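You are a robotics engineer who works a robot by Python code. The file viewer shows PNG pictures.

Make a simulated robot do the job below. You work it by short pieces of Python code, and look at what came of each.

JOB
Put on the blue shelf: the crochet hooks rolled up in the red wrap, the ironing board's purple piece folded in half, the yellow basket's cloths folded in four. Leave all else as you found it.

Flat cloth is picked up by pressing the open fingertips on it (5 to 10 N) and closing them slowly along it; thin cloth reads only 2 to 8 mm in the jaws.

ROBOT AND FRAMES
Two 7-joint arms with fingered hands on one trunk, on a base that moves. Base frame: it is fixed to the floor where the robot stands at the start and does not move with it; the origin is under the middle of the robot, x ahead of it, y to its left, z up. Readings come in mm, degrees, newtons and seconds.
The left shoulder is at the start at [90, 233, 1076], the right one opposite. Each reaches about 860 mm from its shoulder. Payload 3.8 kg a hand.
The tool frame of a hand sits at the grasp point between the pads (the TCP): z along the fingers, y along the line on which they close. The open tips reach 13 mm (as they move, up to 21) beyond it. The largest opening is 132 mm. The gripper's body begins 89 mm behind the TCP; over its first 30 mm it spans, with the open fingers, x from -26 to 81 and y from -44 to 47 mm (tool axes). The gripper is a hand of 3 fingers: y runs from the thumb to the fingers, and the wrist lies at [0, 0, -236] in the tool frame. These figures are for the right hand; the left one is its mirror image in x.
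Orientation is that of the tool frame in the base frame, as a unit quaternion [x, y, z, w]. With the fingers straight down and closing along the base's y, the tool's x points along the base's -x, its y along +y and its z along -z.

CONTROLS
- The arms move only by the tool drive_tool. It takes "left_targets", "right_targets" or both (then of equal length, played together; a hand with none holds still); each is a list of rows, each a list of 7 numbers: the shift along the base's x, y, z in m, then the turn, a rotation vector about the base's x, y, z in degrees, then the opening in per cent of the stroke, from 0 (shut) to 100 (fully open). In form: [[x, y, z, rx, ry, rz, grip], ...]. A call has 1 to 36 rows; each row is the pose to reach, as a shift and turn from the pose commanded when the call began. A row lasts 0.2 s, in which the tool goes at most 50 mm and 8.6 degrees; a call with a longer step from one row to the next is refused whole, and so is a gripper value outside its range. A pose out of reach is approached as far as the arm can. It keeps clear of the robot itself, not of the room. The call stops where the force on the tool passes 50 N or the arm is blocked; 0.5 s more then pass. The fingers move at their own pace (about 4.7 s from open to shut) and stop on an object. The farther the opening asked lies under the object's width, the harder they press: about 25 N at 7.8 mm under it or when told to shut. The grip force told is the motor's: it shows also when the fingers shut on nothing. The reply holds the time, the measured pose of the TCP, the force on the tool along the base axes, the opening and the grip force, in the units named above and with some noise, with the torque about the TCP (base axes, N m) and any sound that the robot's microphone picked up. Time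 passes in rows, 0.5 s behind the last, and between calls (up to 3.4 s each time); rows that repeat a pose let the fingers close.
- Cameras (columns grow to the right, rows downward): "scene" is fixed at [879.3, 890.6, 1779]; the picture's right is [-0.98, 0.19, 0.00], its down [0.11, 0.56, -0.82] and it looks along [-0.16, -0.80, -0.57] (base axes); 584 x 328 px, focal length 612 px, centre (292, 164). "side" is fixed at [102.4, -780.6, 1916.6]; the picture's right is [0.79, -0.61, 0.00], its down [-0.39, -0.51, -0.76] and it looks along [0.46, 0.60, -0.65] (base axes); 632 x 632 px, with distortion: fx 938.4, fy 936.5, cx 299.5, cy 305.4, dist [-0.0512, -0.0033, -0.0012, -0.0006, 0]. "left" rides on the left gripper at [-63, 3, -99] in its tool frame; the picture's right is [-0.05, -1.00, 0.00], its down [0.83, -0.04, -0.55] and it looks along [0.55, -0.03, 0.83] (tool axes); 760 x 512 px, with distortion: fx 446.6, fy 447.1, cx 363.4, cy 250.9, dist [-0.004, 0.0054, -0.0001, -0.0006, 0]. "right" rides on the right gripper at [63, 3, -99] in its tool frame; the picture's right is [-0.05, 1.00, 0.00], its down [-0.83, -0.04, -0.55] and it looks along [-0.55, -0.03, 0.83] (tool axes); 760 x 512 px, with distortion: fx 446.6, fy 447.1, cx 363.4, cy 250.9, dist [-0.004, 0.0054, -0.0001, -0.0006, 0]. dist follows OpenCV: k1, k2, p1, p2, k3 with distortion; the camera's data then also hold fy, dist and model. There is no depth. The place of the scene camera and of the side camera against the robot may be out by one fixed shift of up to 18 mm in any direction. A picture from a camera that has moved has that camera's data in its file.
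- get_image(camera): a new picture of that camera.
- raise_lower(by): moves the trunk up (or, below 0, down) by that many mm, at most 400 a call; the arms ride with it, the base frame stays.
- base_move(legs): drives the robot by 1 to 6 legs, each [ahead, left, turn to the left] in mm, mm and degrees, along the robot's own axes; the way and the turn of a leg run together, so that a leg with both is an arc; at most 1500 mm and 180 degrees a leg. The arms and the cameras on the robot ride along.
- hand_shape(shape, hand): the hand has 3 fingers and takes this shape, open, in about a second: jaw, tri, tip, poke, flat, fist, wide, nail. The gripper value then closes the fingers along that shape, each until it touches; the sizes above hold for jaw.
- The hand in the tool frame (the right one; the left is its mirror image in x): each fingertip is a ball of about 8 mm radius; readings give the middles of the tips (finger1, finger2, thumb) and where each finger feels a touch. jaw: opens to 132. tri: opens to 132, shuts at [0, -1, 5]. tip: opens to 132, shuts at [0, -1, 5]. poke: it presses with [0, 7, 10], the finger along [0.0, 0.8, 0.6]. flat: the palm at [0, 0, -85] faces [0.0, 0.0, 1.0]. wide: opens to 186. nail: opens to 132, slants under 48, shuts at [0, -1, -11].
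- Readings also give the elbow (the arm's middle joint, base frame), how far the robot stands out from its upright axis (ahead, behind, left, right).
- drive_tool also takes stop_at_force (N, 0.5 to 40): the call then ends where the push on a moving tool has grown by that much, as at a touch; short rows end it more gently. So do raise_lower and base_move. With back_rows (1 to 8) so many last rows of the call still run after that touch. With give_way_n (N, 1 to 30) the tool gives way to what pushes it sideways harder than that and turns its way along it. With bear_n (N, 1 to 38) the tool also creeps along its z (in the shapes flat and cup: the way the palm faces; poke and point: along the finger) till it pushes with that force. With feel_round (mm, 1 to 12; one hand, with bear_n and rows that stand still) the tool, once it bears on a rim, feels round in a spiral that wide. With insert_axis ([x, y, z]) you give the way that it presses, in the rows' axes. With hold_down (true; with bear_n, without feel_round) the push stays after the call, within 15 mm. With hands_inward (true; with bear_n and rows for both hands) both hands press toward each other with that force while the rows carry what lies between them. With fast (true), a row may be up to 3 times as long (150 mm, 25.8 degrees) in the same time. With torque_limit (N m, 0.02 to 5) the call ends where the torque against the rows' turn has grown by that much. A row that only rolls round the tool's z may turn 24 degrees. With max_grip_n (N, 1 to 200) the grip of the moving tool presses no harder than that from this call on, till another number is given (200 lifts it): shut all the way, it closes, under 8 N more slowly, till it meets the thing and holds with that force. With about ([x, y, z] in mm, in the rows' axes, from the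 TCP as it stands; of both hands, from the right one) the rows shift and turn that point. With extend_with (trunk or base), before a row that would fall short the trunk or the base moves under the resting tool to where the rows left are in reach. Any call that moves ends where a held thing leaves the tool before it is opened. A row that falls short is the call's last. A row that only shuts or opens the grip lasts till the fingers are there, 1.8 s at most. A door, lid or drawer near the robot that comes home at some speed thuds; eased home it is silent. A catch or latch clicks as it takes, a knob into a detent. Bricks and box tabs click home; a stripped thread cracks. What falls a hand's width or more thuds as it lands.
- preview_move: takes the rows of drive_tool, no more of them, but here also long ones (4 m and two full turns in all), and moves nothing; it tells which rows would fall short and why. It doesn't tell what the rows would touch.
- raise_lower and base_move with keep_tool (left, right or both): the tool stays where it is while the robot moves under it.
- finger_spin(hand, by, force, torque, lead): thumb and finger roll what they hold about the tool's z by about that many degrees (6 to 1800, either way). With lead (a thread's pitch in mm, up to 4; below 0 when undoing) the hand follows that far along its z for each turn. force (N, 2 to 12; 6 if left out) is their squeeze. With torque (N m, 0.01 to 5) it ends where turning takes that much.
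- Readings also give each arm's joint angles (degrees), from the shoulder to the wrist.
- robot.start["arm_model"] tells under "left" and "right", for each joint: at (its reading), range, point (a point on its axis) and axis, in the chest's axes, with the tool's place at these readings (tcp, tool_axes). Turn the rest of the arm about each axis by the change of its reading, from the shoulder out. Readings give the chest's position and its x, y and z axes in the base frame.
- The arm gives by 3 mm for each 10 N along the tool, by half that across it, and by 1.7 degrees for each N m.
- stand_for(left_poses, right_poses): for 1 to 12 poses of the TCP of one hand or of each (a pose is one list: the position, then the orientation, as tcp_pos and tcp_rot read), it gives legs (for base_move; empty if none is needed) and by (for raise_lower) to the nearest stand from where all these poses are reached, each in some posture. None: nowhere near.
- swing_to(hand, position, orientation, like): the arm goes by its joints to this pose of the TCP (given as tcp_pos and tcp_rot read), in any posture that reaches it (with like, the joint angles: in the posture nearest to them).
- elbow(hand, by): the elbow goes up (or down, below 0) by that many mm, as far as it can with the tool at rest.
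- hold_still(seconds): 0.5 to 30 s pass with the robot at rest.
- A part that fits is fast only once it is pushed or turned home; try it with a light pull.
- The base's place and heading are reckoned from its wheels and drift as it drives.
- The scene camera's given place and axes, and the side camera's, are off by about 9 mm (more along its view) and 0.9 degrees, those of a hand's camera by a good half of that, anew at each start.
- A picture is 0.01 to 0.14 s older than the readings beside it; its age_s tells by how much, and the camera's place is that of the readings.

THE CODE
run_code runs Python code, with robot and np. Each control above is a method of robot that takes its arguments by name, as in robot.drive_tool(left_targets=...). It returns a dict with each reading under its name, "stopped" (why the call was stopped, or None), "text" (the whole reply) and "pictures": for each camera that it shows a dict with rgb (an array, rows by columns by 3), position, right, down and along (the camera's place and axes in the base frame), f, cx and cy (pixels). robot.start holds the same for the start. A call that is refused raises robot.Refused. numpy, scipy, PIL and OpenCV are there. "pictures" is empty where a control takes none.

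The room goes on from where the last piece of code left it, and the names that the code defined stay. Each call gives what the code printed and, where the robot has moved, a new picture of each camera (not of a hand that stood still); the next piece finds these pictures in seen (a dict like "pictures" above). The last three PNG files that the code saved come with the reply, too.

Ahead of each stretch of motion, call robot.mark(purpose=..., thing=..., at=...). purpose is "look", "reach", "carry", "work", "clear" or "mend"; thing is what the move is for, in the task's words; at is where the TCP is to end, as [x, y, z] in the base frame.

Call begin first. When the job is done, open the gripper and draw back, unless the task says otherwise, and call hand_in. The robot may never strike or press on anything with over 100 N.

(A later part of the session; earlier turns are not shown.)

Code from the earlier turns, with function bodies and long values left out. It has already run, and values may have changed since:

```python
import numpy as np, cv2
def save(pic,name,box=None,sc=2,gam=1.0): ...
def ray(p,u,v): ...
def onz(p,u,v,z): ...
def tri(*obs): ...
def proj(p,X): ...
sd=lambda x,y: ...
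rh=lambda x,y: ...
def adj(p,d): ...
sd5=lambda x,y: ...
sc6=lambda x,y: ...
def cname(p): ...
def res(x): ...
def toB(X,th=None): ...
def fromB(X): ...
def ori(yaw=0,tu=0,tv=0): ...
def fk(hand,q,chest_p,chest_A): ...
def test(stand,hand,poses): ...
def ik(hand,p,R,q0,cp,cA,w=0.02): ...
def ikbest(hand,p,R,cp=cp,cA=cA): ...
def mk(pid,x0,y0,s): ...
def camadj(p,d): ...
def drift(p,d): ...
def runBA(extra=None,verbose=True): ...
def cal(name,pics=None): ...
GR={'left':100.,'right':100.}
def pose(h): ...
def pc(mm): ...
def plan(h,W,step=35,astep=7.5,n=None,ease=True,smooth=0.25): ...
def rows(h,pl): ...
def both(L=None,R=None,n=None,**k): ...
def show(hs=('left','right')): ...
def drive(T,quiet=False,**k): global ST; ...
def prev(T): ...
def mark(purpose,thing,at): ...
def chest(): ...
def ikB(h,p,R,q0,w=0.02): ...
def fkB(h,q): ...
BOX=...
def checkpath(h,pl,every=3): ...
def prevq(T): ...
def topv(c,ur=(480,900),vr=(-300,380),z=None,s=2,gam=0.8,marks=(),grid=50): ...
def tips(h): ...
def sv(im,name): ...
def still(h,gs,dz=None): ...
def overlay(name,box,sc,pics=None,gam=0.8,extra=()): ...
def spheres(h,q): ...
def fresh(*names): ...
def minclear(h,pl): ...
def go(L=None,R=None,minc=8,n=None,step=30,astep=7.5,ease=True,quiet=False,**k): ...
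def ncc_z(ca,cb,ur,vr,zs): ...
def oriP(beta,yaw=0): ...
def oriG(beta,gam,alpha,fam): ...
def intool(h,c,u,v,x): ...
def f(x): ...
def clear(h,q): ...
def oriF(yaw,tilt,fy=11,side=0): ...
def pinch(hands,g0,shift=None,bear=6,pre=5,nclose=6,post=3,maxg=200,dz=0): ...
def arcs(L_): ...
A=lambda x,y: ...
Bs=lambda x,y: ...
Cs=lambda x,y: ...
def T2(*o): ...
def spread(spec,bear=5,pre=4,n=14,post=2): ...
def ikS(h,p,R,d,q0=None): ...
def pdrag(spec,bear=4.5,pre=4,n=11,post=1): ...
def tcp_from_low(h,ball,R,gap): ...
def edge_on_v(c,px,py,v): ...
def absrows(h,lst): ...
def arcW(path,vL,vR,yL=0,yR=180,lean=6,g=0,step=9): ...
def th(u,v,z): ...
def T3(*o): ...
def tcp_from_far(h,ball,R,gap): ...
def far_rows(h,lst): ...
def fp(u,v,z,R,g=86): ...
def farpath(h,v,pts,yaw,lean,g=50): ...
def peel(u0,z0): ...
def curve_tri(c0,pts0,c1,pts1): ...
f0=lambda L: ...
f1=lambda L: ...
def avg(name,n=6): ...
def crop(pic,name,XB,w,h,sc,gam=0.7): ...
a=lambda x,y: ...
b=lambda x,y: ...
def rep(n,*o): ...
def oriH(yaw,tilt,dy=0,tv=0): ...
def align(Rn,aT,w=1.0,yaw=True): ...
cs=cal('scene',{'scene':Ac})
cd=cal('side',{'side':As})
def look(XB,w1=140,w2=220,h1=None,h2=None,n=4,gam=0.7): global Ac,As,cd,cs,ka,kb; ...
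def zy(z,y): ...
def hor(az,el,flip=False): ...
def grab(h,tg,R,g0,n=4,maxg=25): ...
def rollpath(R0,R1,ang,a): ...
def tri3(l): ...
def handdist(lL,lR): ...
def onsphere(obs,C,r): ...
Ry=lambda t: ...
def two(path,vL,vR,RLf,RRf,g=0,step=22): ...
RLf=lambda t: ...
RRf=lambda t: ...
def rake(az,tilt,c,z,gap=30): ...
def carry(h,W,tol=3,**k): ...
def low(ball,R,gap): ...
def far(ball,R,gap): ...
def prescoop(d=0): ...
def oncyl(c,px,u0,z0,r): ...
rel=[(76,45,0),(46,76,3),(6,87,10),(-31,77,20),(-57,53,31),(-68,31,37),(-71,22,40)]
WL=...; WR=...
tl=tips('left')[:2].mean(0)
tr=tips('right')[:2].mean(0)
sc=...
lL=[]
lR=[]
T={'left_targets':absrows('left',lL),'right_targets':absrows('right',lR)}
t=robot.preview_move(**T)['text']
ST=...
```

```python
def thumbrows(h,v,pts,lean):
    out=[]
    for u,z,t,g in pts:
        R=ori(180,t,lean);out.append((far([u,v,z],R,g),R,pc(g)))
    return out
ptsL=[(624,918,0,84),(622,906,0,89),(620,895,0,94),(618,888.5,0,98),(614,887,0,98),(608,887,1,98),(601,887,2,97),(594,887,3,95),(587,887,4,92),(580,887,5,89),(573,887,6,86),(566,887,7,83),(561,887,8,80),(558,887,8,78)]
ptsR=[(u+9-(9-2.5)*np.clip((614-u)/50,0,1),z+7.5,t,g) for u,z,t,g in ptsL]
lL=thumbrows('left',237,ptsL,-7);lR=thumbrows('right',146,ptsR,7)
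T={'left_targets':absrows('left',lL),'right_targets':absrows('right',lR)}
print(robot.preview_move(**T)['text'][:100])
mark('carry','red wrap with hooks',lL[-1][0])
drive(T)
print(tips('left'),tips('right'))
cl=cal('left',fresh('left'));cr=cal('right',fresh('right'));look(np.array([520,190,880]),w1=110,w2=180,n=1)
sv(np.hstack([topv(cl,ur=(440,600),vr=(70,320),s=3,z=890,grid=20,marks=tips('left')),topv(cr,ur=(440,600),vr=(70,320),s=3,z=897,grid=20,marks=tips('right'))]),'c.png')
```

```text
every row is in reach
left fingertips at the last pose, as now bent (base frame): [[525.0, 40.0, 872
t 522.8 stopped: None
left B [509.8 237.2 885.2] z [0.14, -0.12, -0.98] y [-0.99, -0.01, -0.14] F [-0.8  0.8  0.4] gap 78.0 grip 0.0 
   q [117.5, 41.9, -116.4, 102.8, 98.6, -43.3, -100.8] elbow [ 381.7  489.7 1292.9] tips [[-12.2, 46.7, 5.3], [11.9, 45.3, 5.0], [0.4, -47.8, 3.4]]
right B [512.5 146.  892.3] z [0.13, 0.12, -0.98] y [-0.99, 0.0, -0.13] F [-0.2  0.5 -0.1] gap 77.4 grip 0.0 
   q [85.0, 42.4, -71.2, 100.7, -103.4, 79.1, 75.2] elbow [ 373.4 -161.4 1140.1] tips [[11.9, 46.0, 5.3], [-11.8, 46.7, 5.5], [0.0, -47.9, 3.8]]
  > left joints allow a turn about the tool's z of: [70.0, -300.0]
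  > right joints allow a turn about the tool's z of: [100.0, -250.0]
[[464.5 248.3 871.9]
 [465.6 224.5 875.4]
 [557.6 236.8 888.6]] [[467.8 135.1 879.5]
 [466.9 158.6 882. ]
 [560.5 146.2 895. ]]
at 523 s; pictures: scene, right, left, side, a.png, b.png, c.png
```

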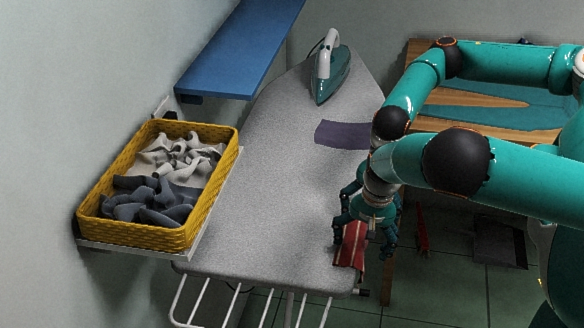

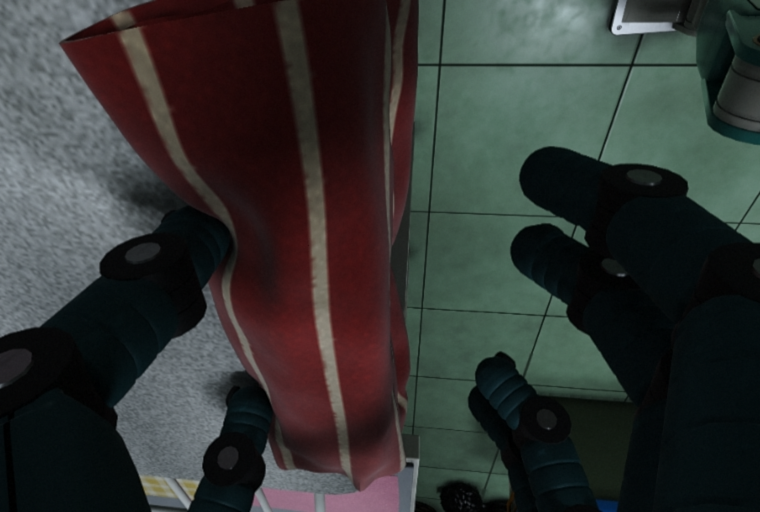

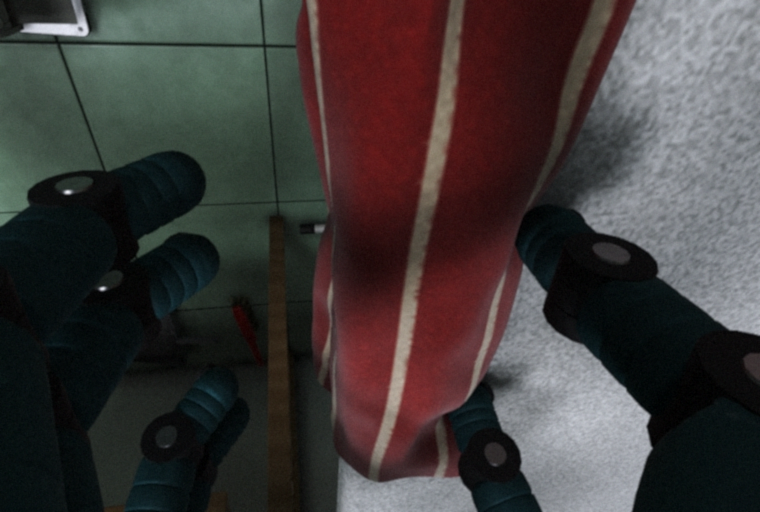

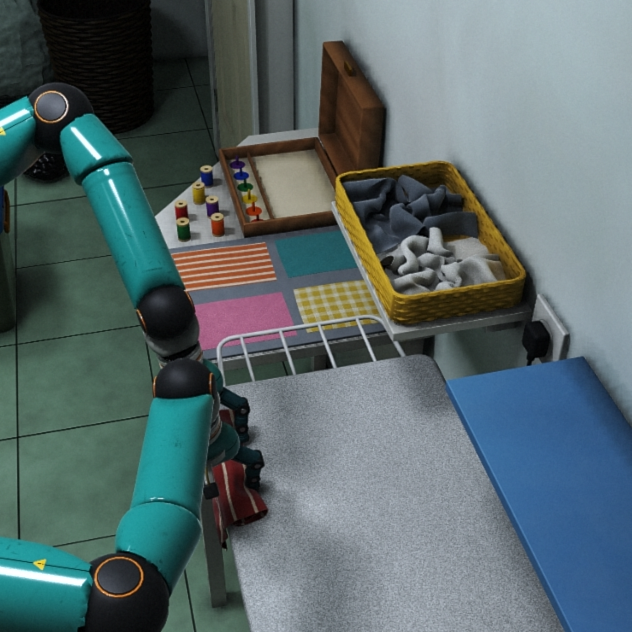

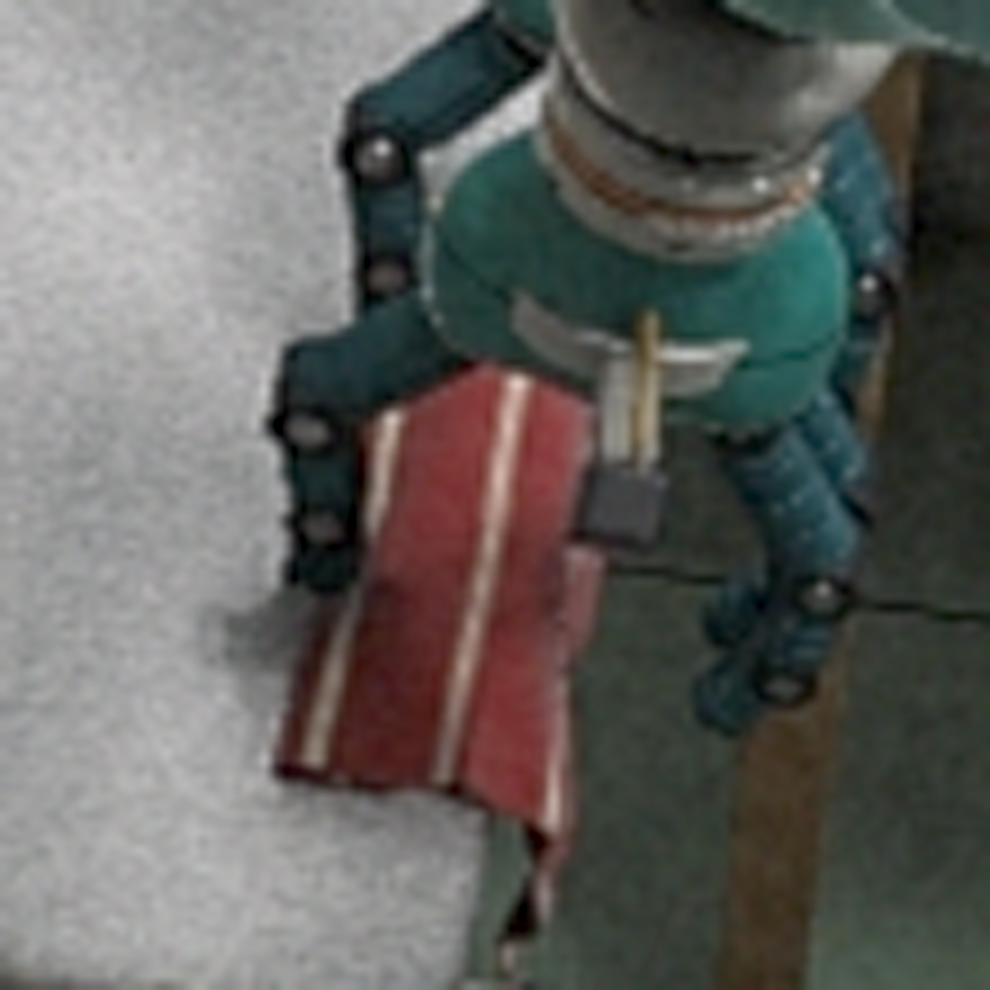

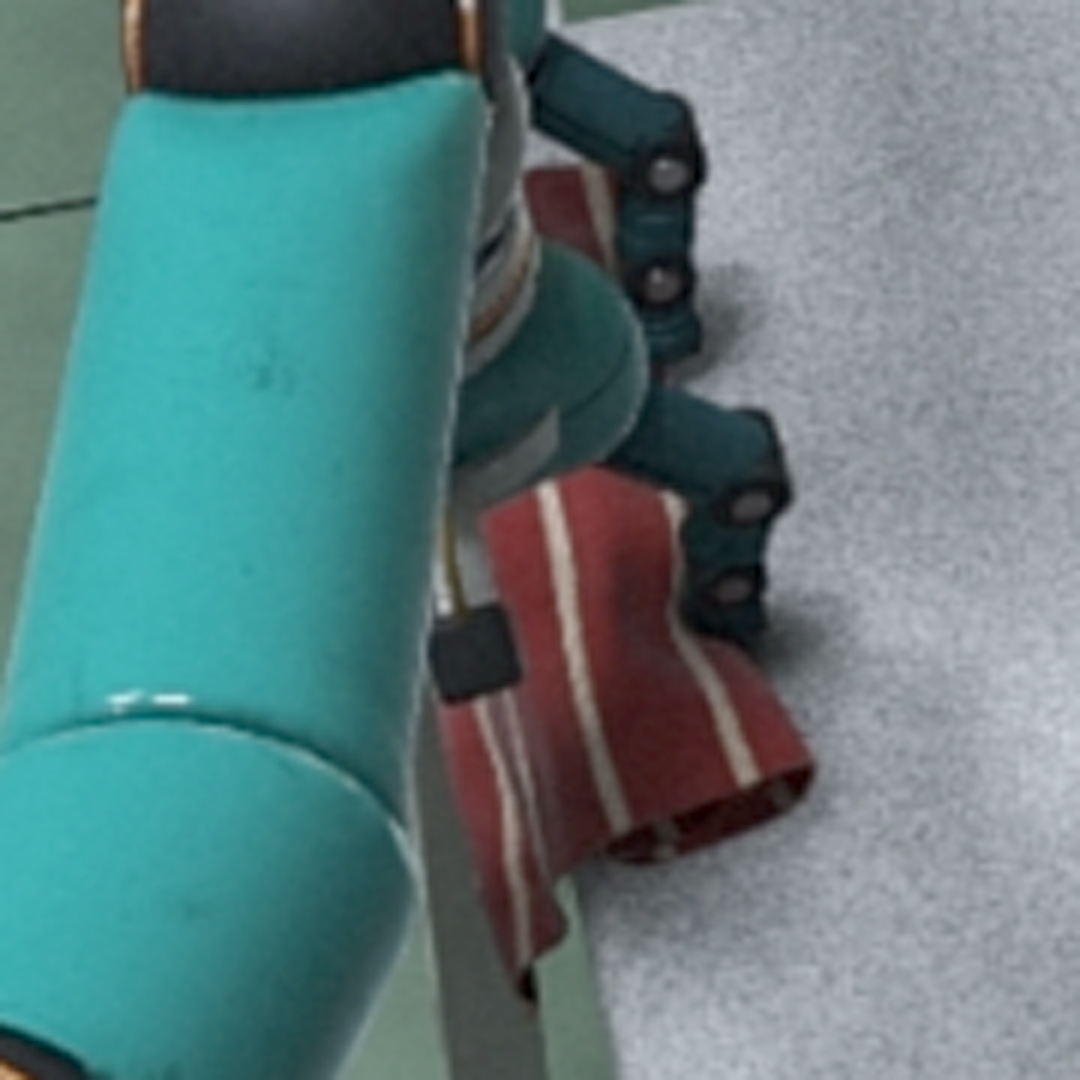

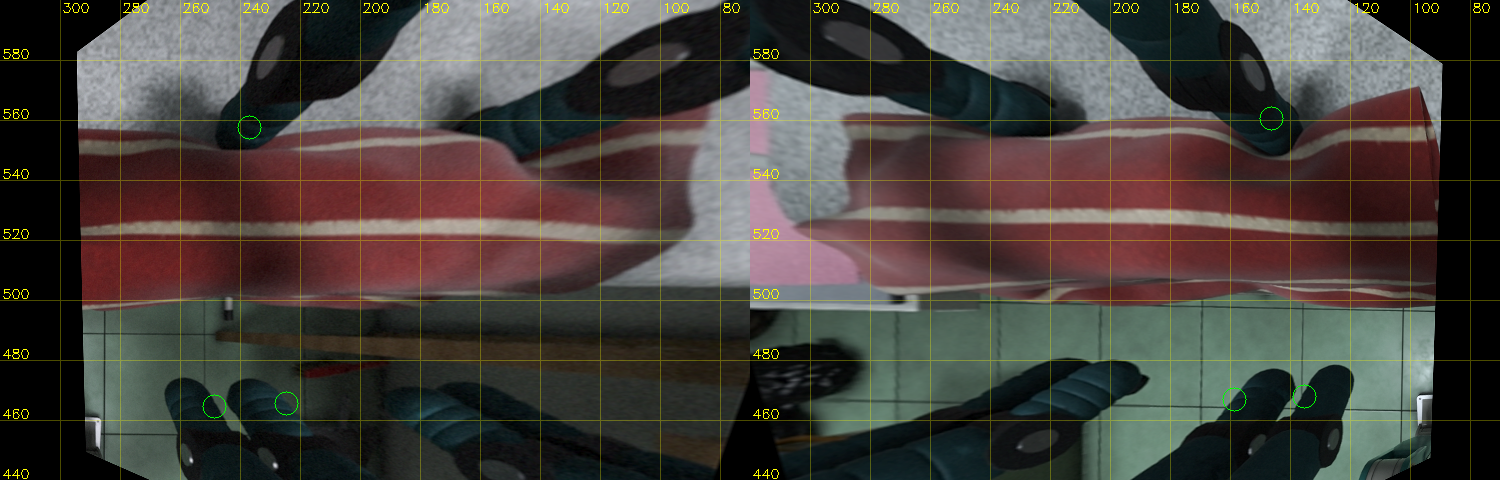

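```python
import inspect, linecache
print(BOX)
look([520,190,890],140,220)
P=fresh('left','right')
im=np.concatenate([P['left']['rgb'],P['right']['rgb']],0)
from PIL import Image
Image.fromarray((255*(im/255.)**0.75).astype(np.uint8)).save('c.png')
show(['left','right']); print(tips('left')); print(tips('right'))
```

```text
{'blue': ((779, -560, 1103), (960, 66, 1123)), 'bshelf': ((760, 201, 1065), (960, 523, 1083)), 'basket': ((763, 213, 1080), (952, 518, 1137)), 'iron': ((630, -600, 880), (760, -310, 1020)), 'wall': ((958, -2000, 0), (1100, 2000, 2500))}
t 522.8 stopped: None
left B [509.8 237.2 885.2] z [0.14, -0.12, -0.98] y [-0.99, -0.01, -0.14] F [-0.8  0.8  0.4] gap 78.0 grip 0.0 
   q [117.5, 41.9, -116.4, 102.8, 98.6, -43.3, -100.8] elbow [ 381.7  489.7 1292.9] tips [[-12.2, 46.7, 5.3], [11.9, 45.3, 5.0], [0.4, -47.8, 3.4]]
right B [512.5 146.  892.3] z [0.13, 0.12, -0.98] y [-0.99, 0.0, -0.13] F [-0.2  0.5 -0.1] gap 77.4 grip 0.0 
   q [85.0, 42.4, -71.2, 100.7, -103.4, 79.1, 75.2] elbow [ 373.4 -161.4 1140.1] tips [[11.9, 46.0, 5.3], [-11.8, 46.7, 5.5], [0.0, -47.9, 3.8]]
  > left joints allow a turn about the tool's z of: [70.0, -300.0]
  > right joints allow a turn about the tool's z of: [100.0, -250.0]
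[[464.5 248.3 871.9]
 [465.6 224.5 875.4]
 [557.6 236.8 888.6]]
[[467.8 135.1 879.5]
 [466.9 158.6 882. ]
 [560.5 146.2 895. ]]
at 525 s; pictures: a.png, b.png, c.png
```

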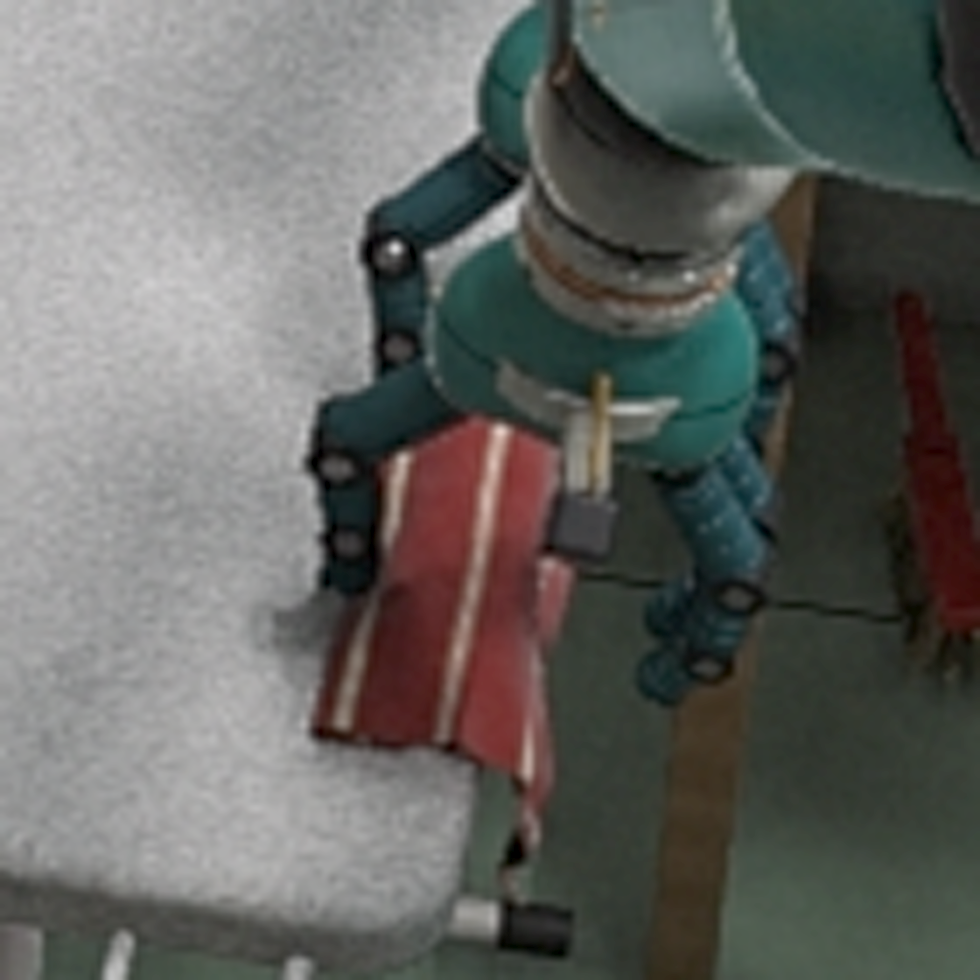

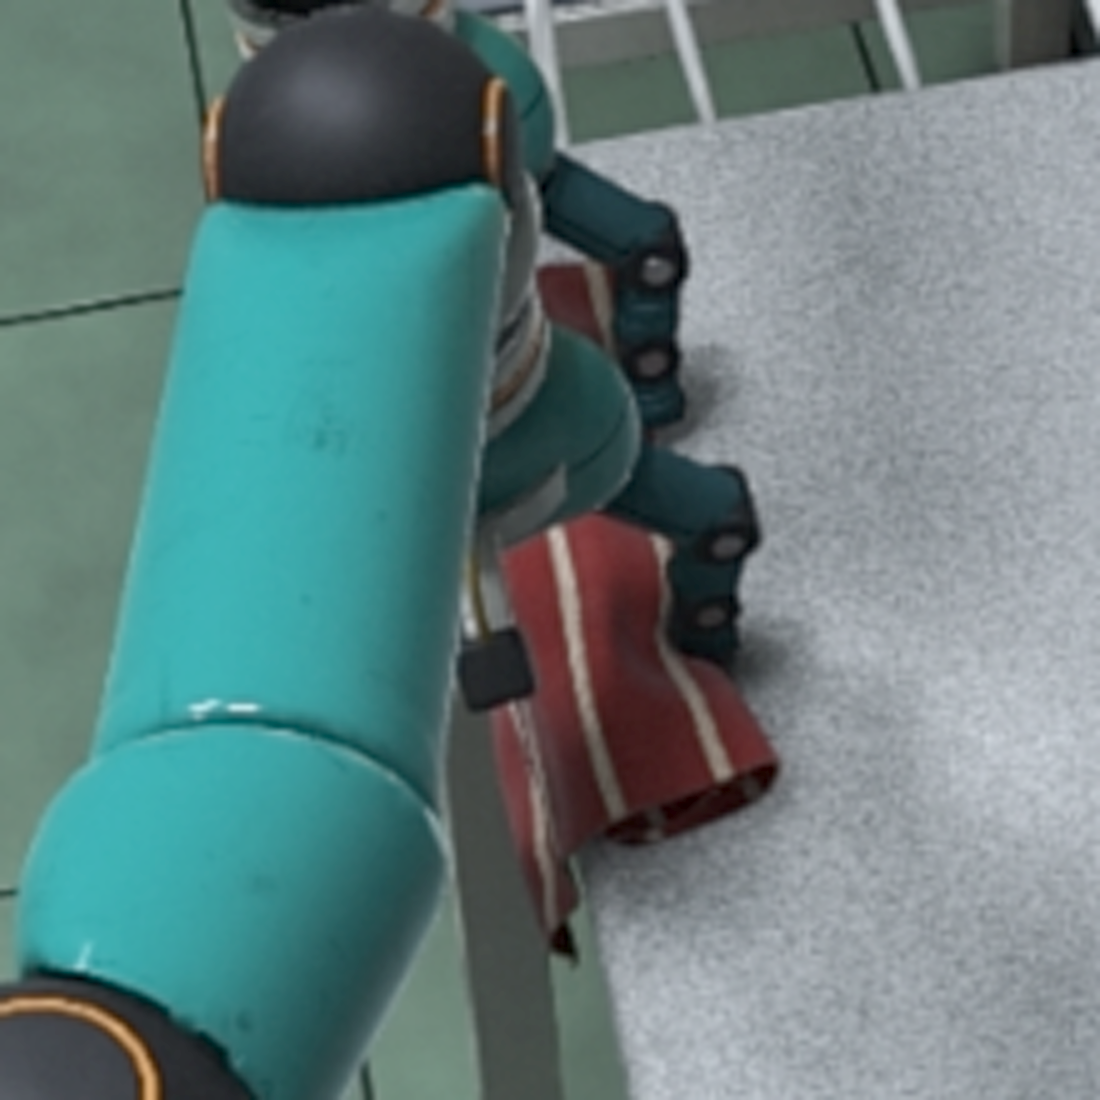

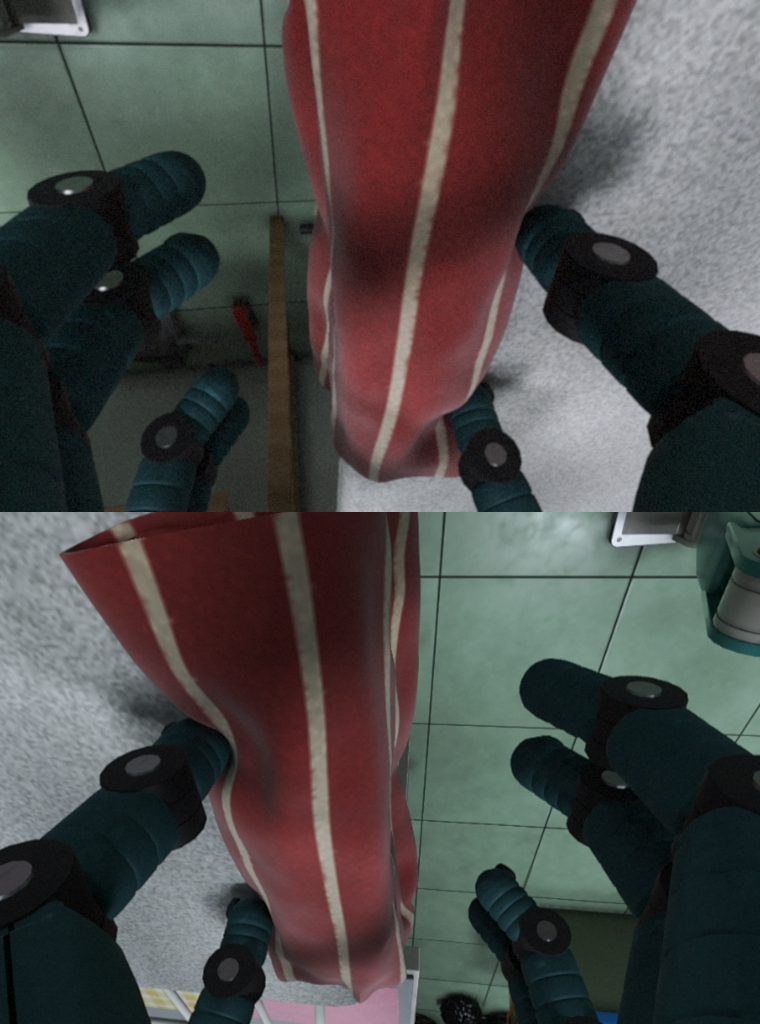

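```python
def tn(h,v,th,nb,lean):
    """pose from thumb ball (u,z) and near ball (u,z)"""
    d=np.array(th,float)-np.array(nb,float);t=np.degrees(np.arctan2(d[1],d[0]));g=np.linalg.norm(d)-16.5
    R=ori(180,t,lean)
    return (far([th[0],v,th[1]],R,g),R,pc(g)),t,g
print(tips('left'),tips('right'))
nbL=[(468,871),(473,867),(479,864),(485,862),(491,861.5),(496,861.5),(499.5,862),(501,862)]
lL=[];lR=[]
for nb in nbL:
    x,t,g=tn('left',237,(557.5,887.5),nb,-7);lL.append(x)
    y,t2,g2=tn('right',146,(560,894.5),(nb[0]+2.5,nb[1]+6.8),7);lR.append(y)
    print(round(t,1),round(g,1),round(t2,1),round(g2,1))
T={'left_targets':absrows('left',lL),'right_targets':absrows('right',lR)}
print(robot.preview_move(**T)['text'][:200]);print(handdist(lL,lR))
```

```text
[[464.5 248.3 871.9]
 [465.6 224.5 875.4]
 [557.6 236.8 888.6]] [[467.8 135.1 879.5]
 [466.9 158.6 882. ]
 [560.5 146.2 895. ]]
10.4 74.5 10.6 74.5
13.6 70.5 13.8 70.5
16.7 65.4 16.8 65.5
19.4 60.4 19.5 60.4
21.4 54.9 21.5 55.0
22.9 50.3 23.1 50.3
23.7 46.9 23.9 46.9
24.3 45.5 24.5 45.6
every row is in reach
left fingertips at the last pose, as now bent (base frame): [[546.0, 30.0, 854.0], [535.0, 8.0, 857.0], [621.0, -13.0, 895.0]]
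right fingertips at the last pose, as now bent (bas
([52, 52, 52, 51, 51, 51, 51, 51], array([ 118.,   40., -120.,  111.,   64.,  -43.,  -69.]), array([  83.,   44.,  -75.,  110., -125.,   76.,   87.]))
at 525 s; pictures: scene, side
```

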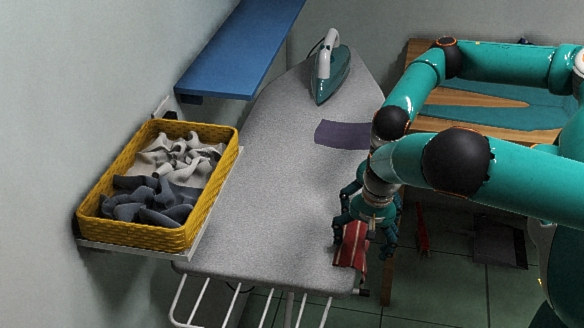

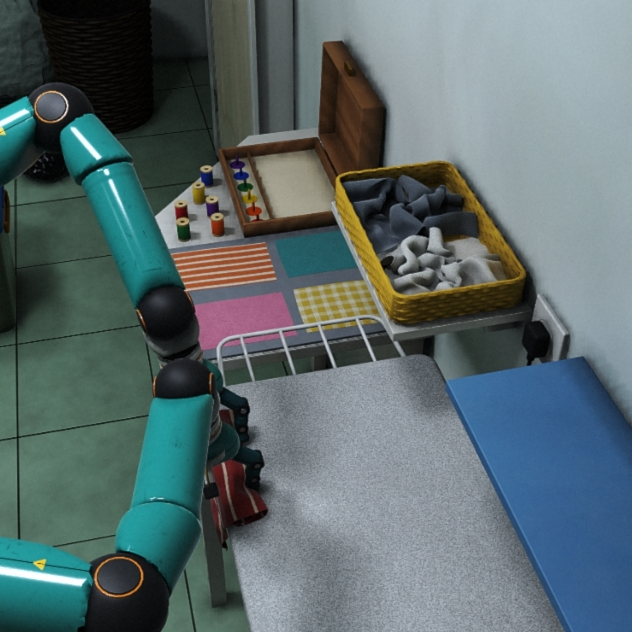

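```python
mark('reach','red wrap with hooks',lL[-1][0])
drive(T)
print(tips('left'),tips('right'))
def views(XB,w1=110,w2=180):
    global cl,cr
    look(np.array(XB),w1=w1,w2=w2,n=1)
    P=fresh('left','right');cl=cal('left',P);cr=cal('right',P)
    im=np.concatenate([P['left']['rgb'],P['right']['rgb']],0)
    Image.fromarray((255*(im/255.)**0.7).astype(np.uint8)).save('c.png')
views([520,190,880])
```

```text
t 527.2 stopped: None
left B [527.4 236.6 879.5] z [0.41, -0.11, -0.91] y [-0.91, -0.02, -0.41] F [-2.1  1.6  0.7] gap 44.2 grip 0.1 
   q [120.4, 39.1, -122.3, 111.2, 65.1, -40.8, -68.1] elbow [ 381.4  472.1 1302.1] tips [[-12.2, 30.2, 4.4], [12.2, 29.7, 5.0], [0.1, -31.0, 3.7]]
right B [528.4 146.2 885.3] z [0.41, 0.12, -0.9] y [-0.91, 0.03, -0.41] F [-4.  -0.2 -0.1] gap 34.8 grip 2.8 
   q [82.9, 43.8, -74.9, 110.8, -125.0, 76.0, 87.5] elbow [ 367.5 -172.9 1130. ] tips [[11.6, 26.6, 4.8], [-12.2, 25.0, 4.4], [0.3, -21.1, 2.5]]
  > left joints allow a turn about the tool's z of: [130.0, -330.0]
  > right joints allow a turn about the tool's z of: [130.0, -310.0]
[[501.9 247.5 861.9]
 [502.  223.2 864.3]
 [557.2 236.9 888.8]] [[506.5 136.  868.6]
 [507.2 159.5 872.4]
 [548.6 145.6 891.8]]
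at 527 s; pictures: scene, right, left, side, a.png, b.png, c.png
```

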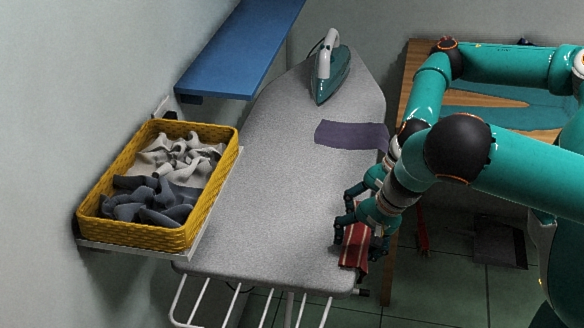

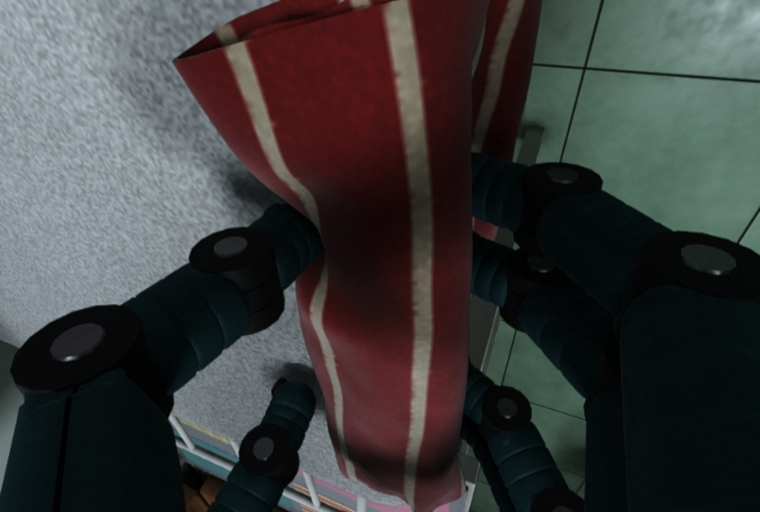

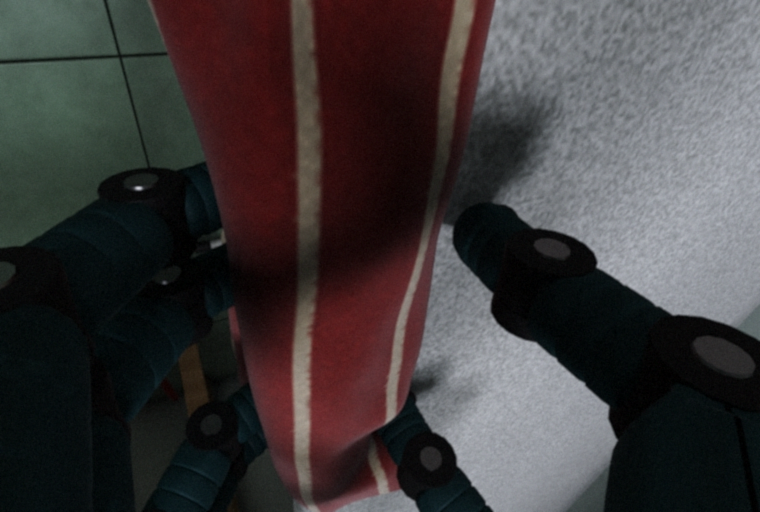

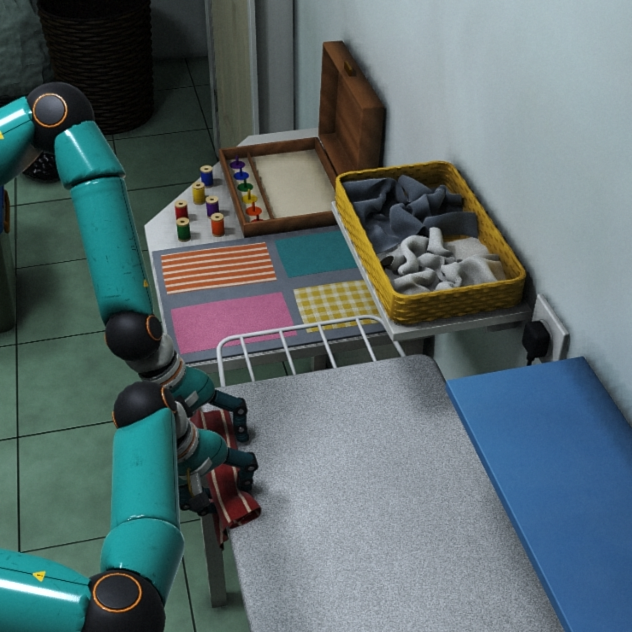

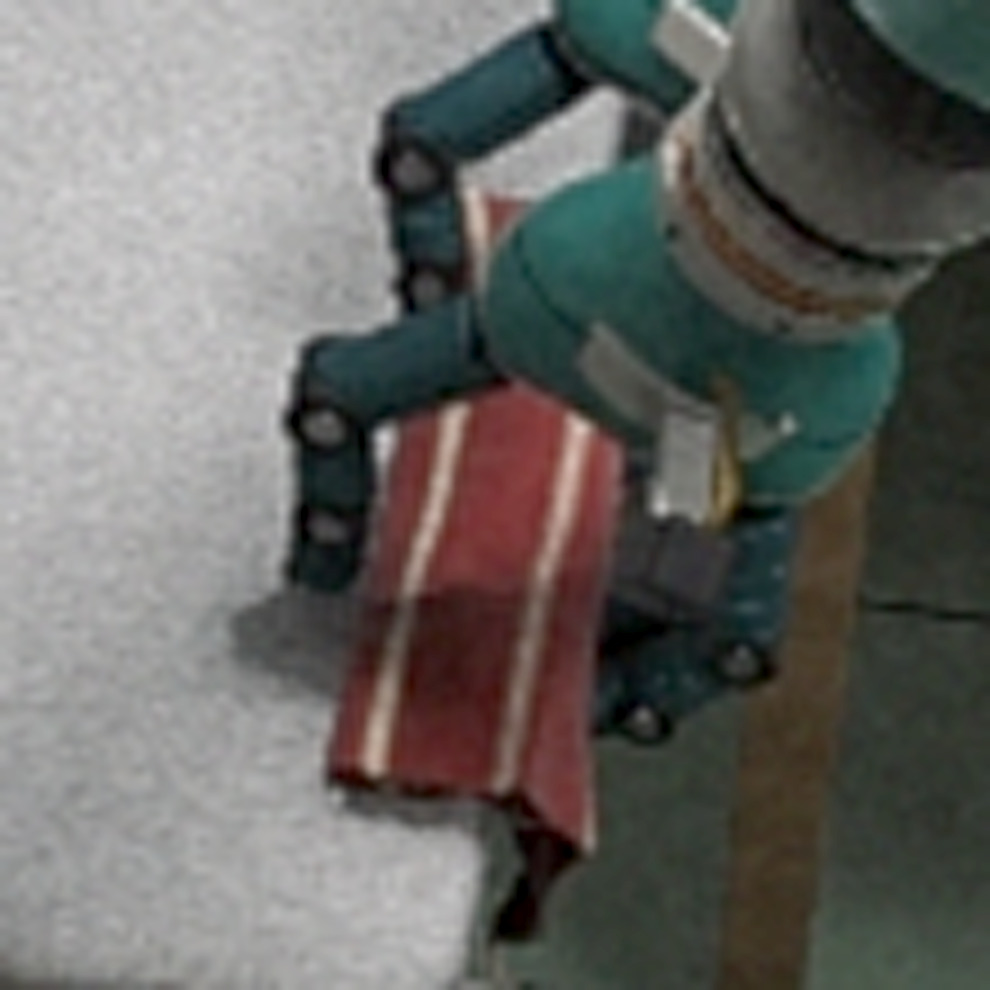

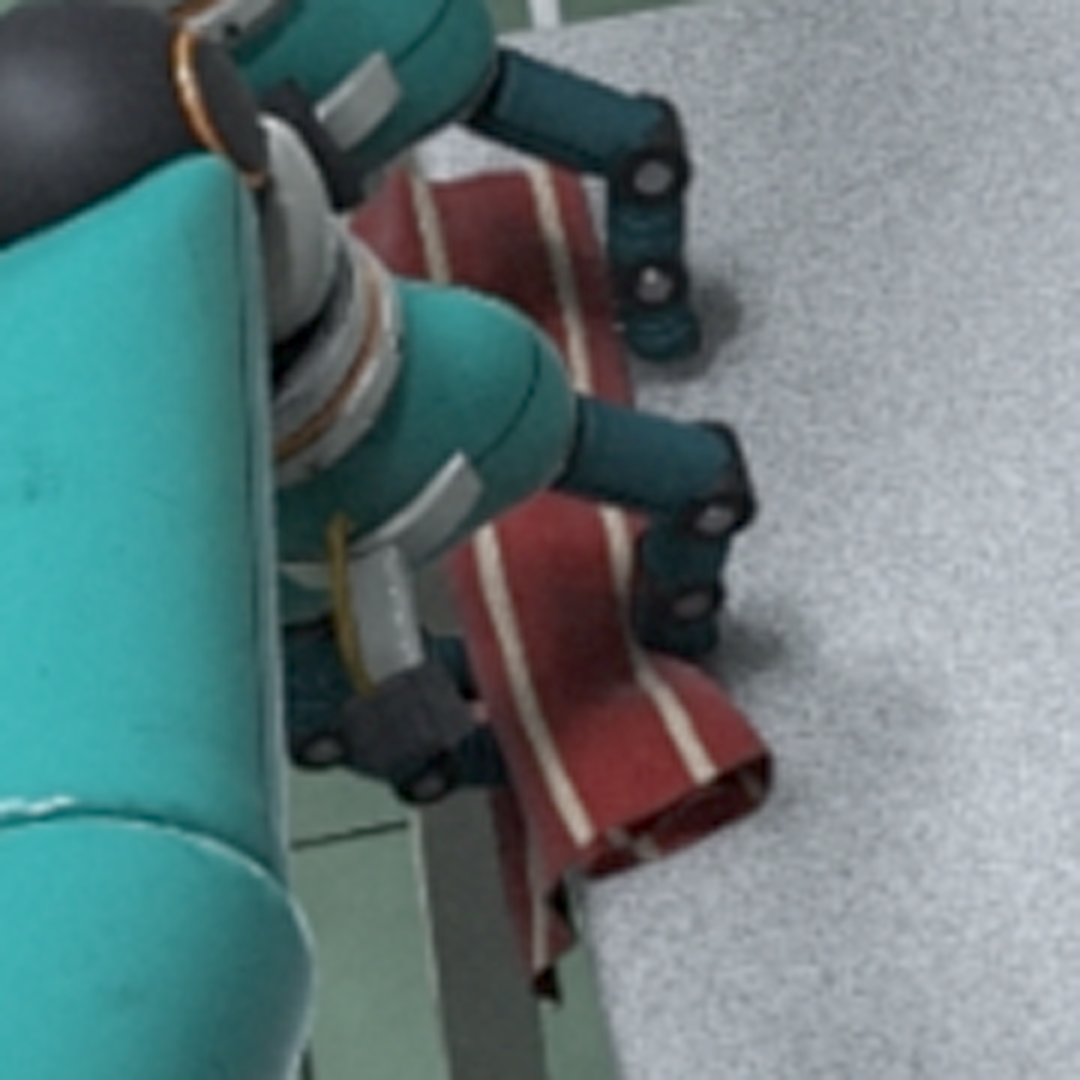

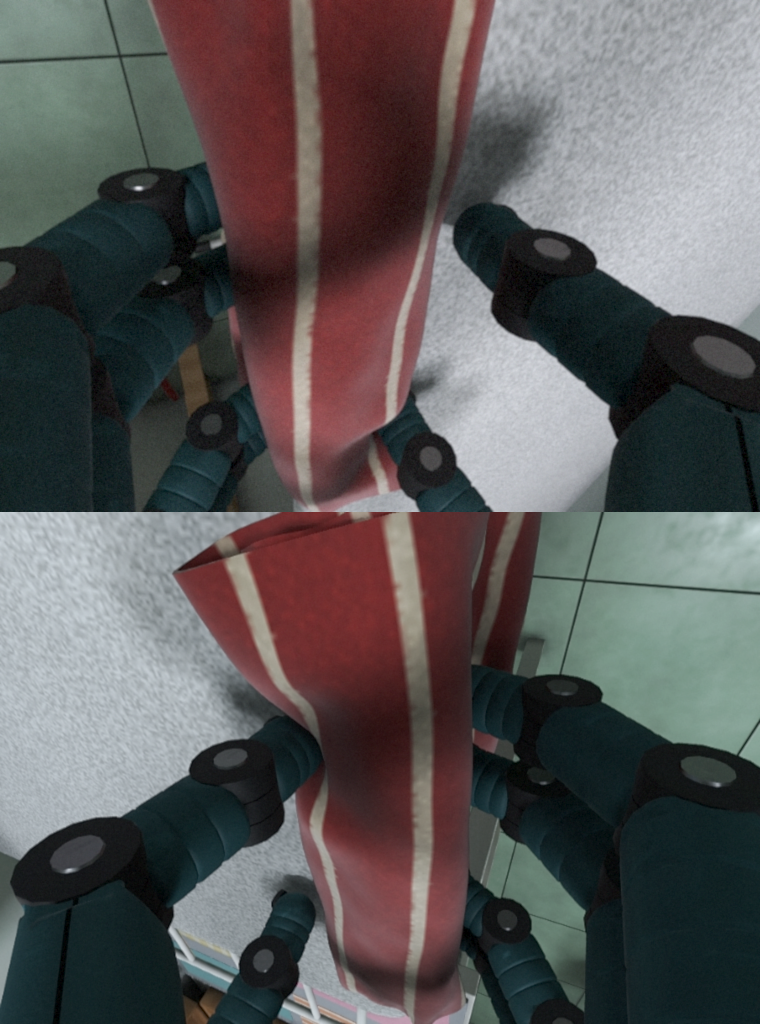

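```python
print(ST['text'])
sv(np.hstack([topv(cl,ur=(440,600),vr=(70,320),s=3,z=890,grid=20,marks=tips('left')),topv(cr,ur=(440,600),vr=(70,320),s=3,z=897,grid=20,marks=tips('right'))]),'c.png')
sv(np.hstack([topv(cs,ur=(440,600),vr=(70,320),s=3,z=897,grid=20,marks=tips('left')),topv(cd,ur=(440,600),vr=(70,320),s=3,z=897,grid=20,marks=tips('right'))]),'b.png')
```

```text
time_s: 527.2
left_tcp_pos: [578.0, 4.7, 879.5]
left_tcp_rot: [-0.534, 0.817, -0.206, 0.065]
left_contact_force: [-1.3, 2.3, 0.7]
left_wrist_torque: [-0.32, -0.15, -0.08]
left_finger_gap: 44.2
left_grip_force: 0.1
left_shape: jaw
left_fingertips: [[-12.2, 30.2, 4.4], [12.2, 29.7, 5.0], [0.1, -31.0, 3.7]]
left_joint angles: [120.4, 39.1, -122.3, 111.2, 65.1, -40.8, -68.1]
left_elbow: [539.0, 279.0, 1302.1]
right_tcp_pos: [542.6, -78.5, 885.3]
right_tcp_rot: [-0.533, 0.817, -0.145, 0.167]
right_contact_force: [-3.7, 1.4, -0.1]
right_wrist_torque: [-0.09, 0.0, -0.06]
right_finger_gap: 34.8
right_grip_force: 2.8
right_shape: jaw
right_fingertips: [[11.6, 26.6, 4.8], [-12.2, 25.0, 4.4], [0.3, -21.1, 2.5]]
right_joint angles: [82.9, 43.8, -74.9, 110.8, -125.0, 76.0, 87.5]
right_elbow: [267.0, -306.0, 1130.0]
left joints allow a turn about the tool's z of: [130.0, -330.0]
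right joints allow a turn about the tool's z of: [130.0, -310.0]
trunk travel left (down, up): [-467.0, 15.0]
robot x, y, heading: [115.0, 158.0, -24.5]
stands out: [540.0, 280.0, 350.0, 420.0]
chest position: [108.4, 162.4, 1171.7]
chest axes: [[0.8934, -0.4063, -0.1916], [0.414, 0.9103, 0.0], [0.1744, -0.0794, 0.9815]]
at 527 s; pictures: c.png, b.png
```

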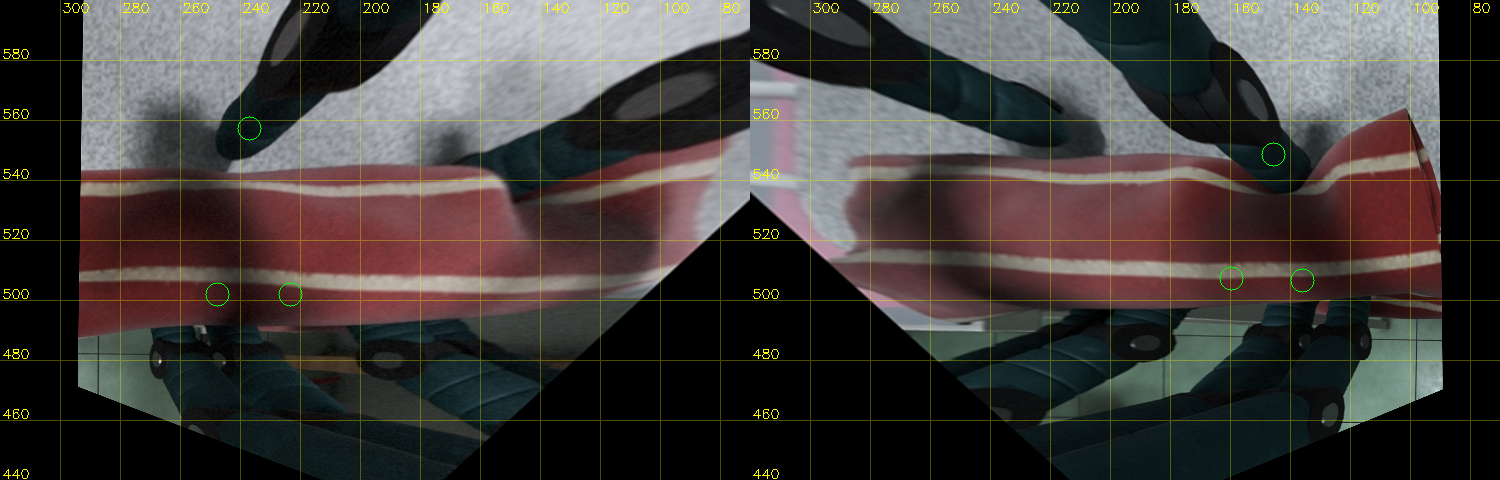

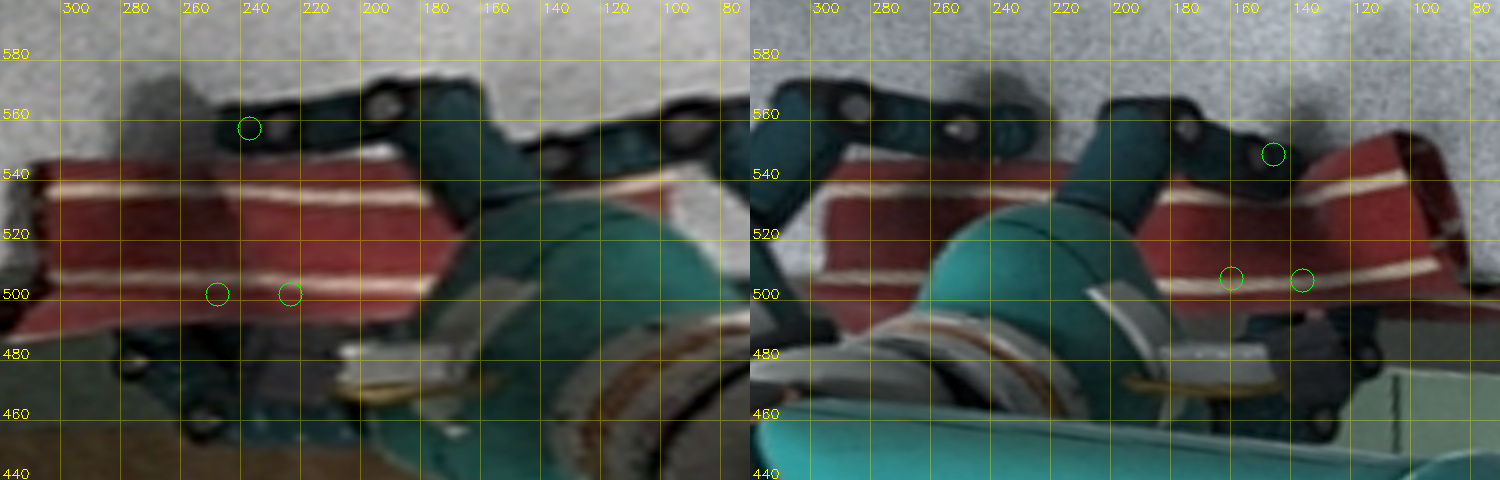

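```python
pR,RR0=pose('right')
th=[553,548.5,544.5,541,539,538.5];nbz=[862.5,863,863.5,864,864.5,864.5];nbu=[501,500.5,500,499.5,499,499]
sh=[-0.5,-1.5,-3.5,-6,-8,-8.5]
lL=[];lR=[]
for i in range(6):
    x,t,g=tn('left',237,(th[i],887.5),(nbu[i],nbz[i]),-7);lL.append(x)
    lR.append((pR+[sh[i],0,1.5*min(1,(i+1)/3)],RR0,GR['right']))
    print(round(t,1),round(g,1))
T={'left_targets':absrows('left',lL),'right_targets':absrows('right',lR)}
print(robot.preview_move(**T)['text'][:30]);print(handdist(lL,lR))
mark('carry','red wrap with hooks',lL[-1][0])
drive(T)
print(tips('left'),tips('right'))
views([510,190,880])
sv(np.hstack([topv(cl,ur=(440,600),vr=(70,320),s=3,z=890,grid=20,marks=tips('left')),topv(cr,ur=(440,600),vr=(70,320),s=3,z=897,grid=20,marks=tips('right'))]),'c.png')
```

```text
25.7 41.2
27.0 37.4
28.3 34.1
29.5 31.2
29.9 29.6
30.2 29.2
every row is in reach
left fin
([52, 52, 52, 52, 52, 52], array([ 118.,   40., -121.,  117.,   51.,  -48.,  -56.]), array([  83.,   44.,  -75.,  113., -125.,   77.,   89.]))
t 529.0 stopped: None
left B [518.  237.5 879.1] z [0.51, -0.12, -0.85] y [-0.86, -0.04, -0.51] F [-2.4  1.5  0.9] gap 29.9 grip 0.1 
   q [118.1, 39.5, -120.8, 117.4, 50.1, -48.6, -55.0] elbow [ 384.4  477.8 1290.7] tips [[-13.0, 24.0, 4.6], [12.2, 24.4, 6.2], [0.0, -24.0, 4.3]]
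right B [521.9 145.9 887.8] z [0.42, 0.12, -0.9] y [-0.91, 0.03, -0.42] F [-0.3  0.6 -0.2] gap 33.1 grip 0.4 
   q [82.8, 44.2, -74.7, 112.6, -125.4, 76.9, 88.7] elbow [ 366.9 -174.1 1130. ] tips [[12.8, 24.6, 5.1], [-11.4, 24.4, 5.0], [0.0, -25.3, 3.9]]
  > left joints allow a turn about the tool's z of: [150.0, -330.0]
  > right joints allow a turn about the tool's z of: [120.0, -320.0]
[[500.  249.  861.5]
 [499.8 223.8 862.9]
 [540.9 237.9 887.6]] [[502.  134.5 871.4]
 [501.5 158.5 874.5]
 [546.5 145.6 894.8]]
at 529 s; pictures: scene, right, left, side, a.png, b.png, c.png
```

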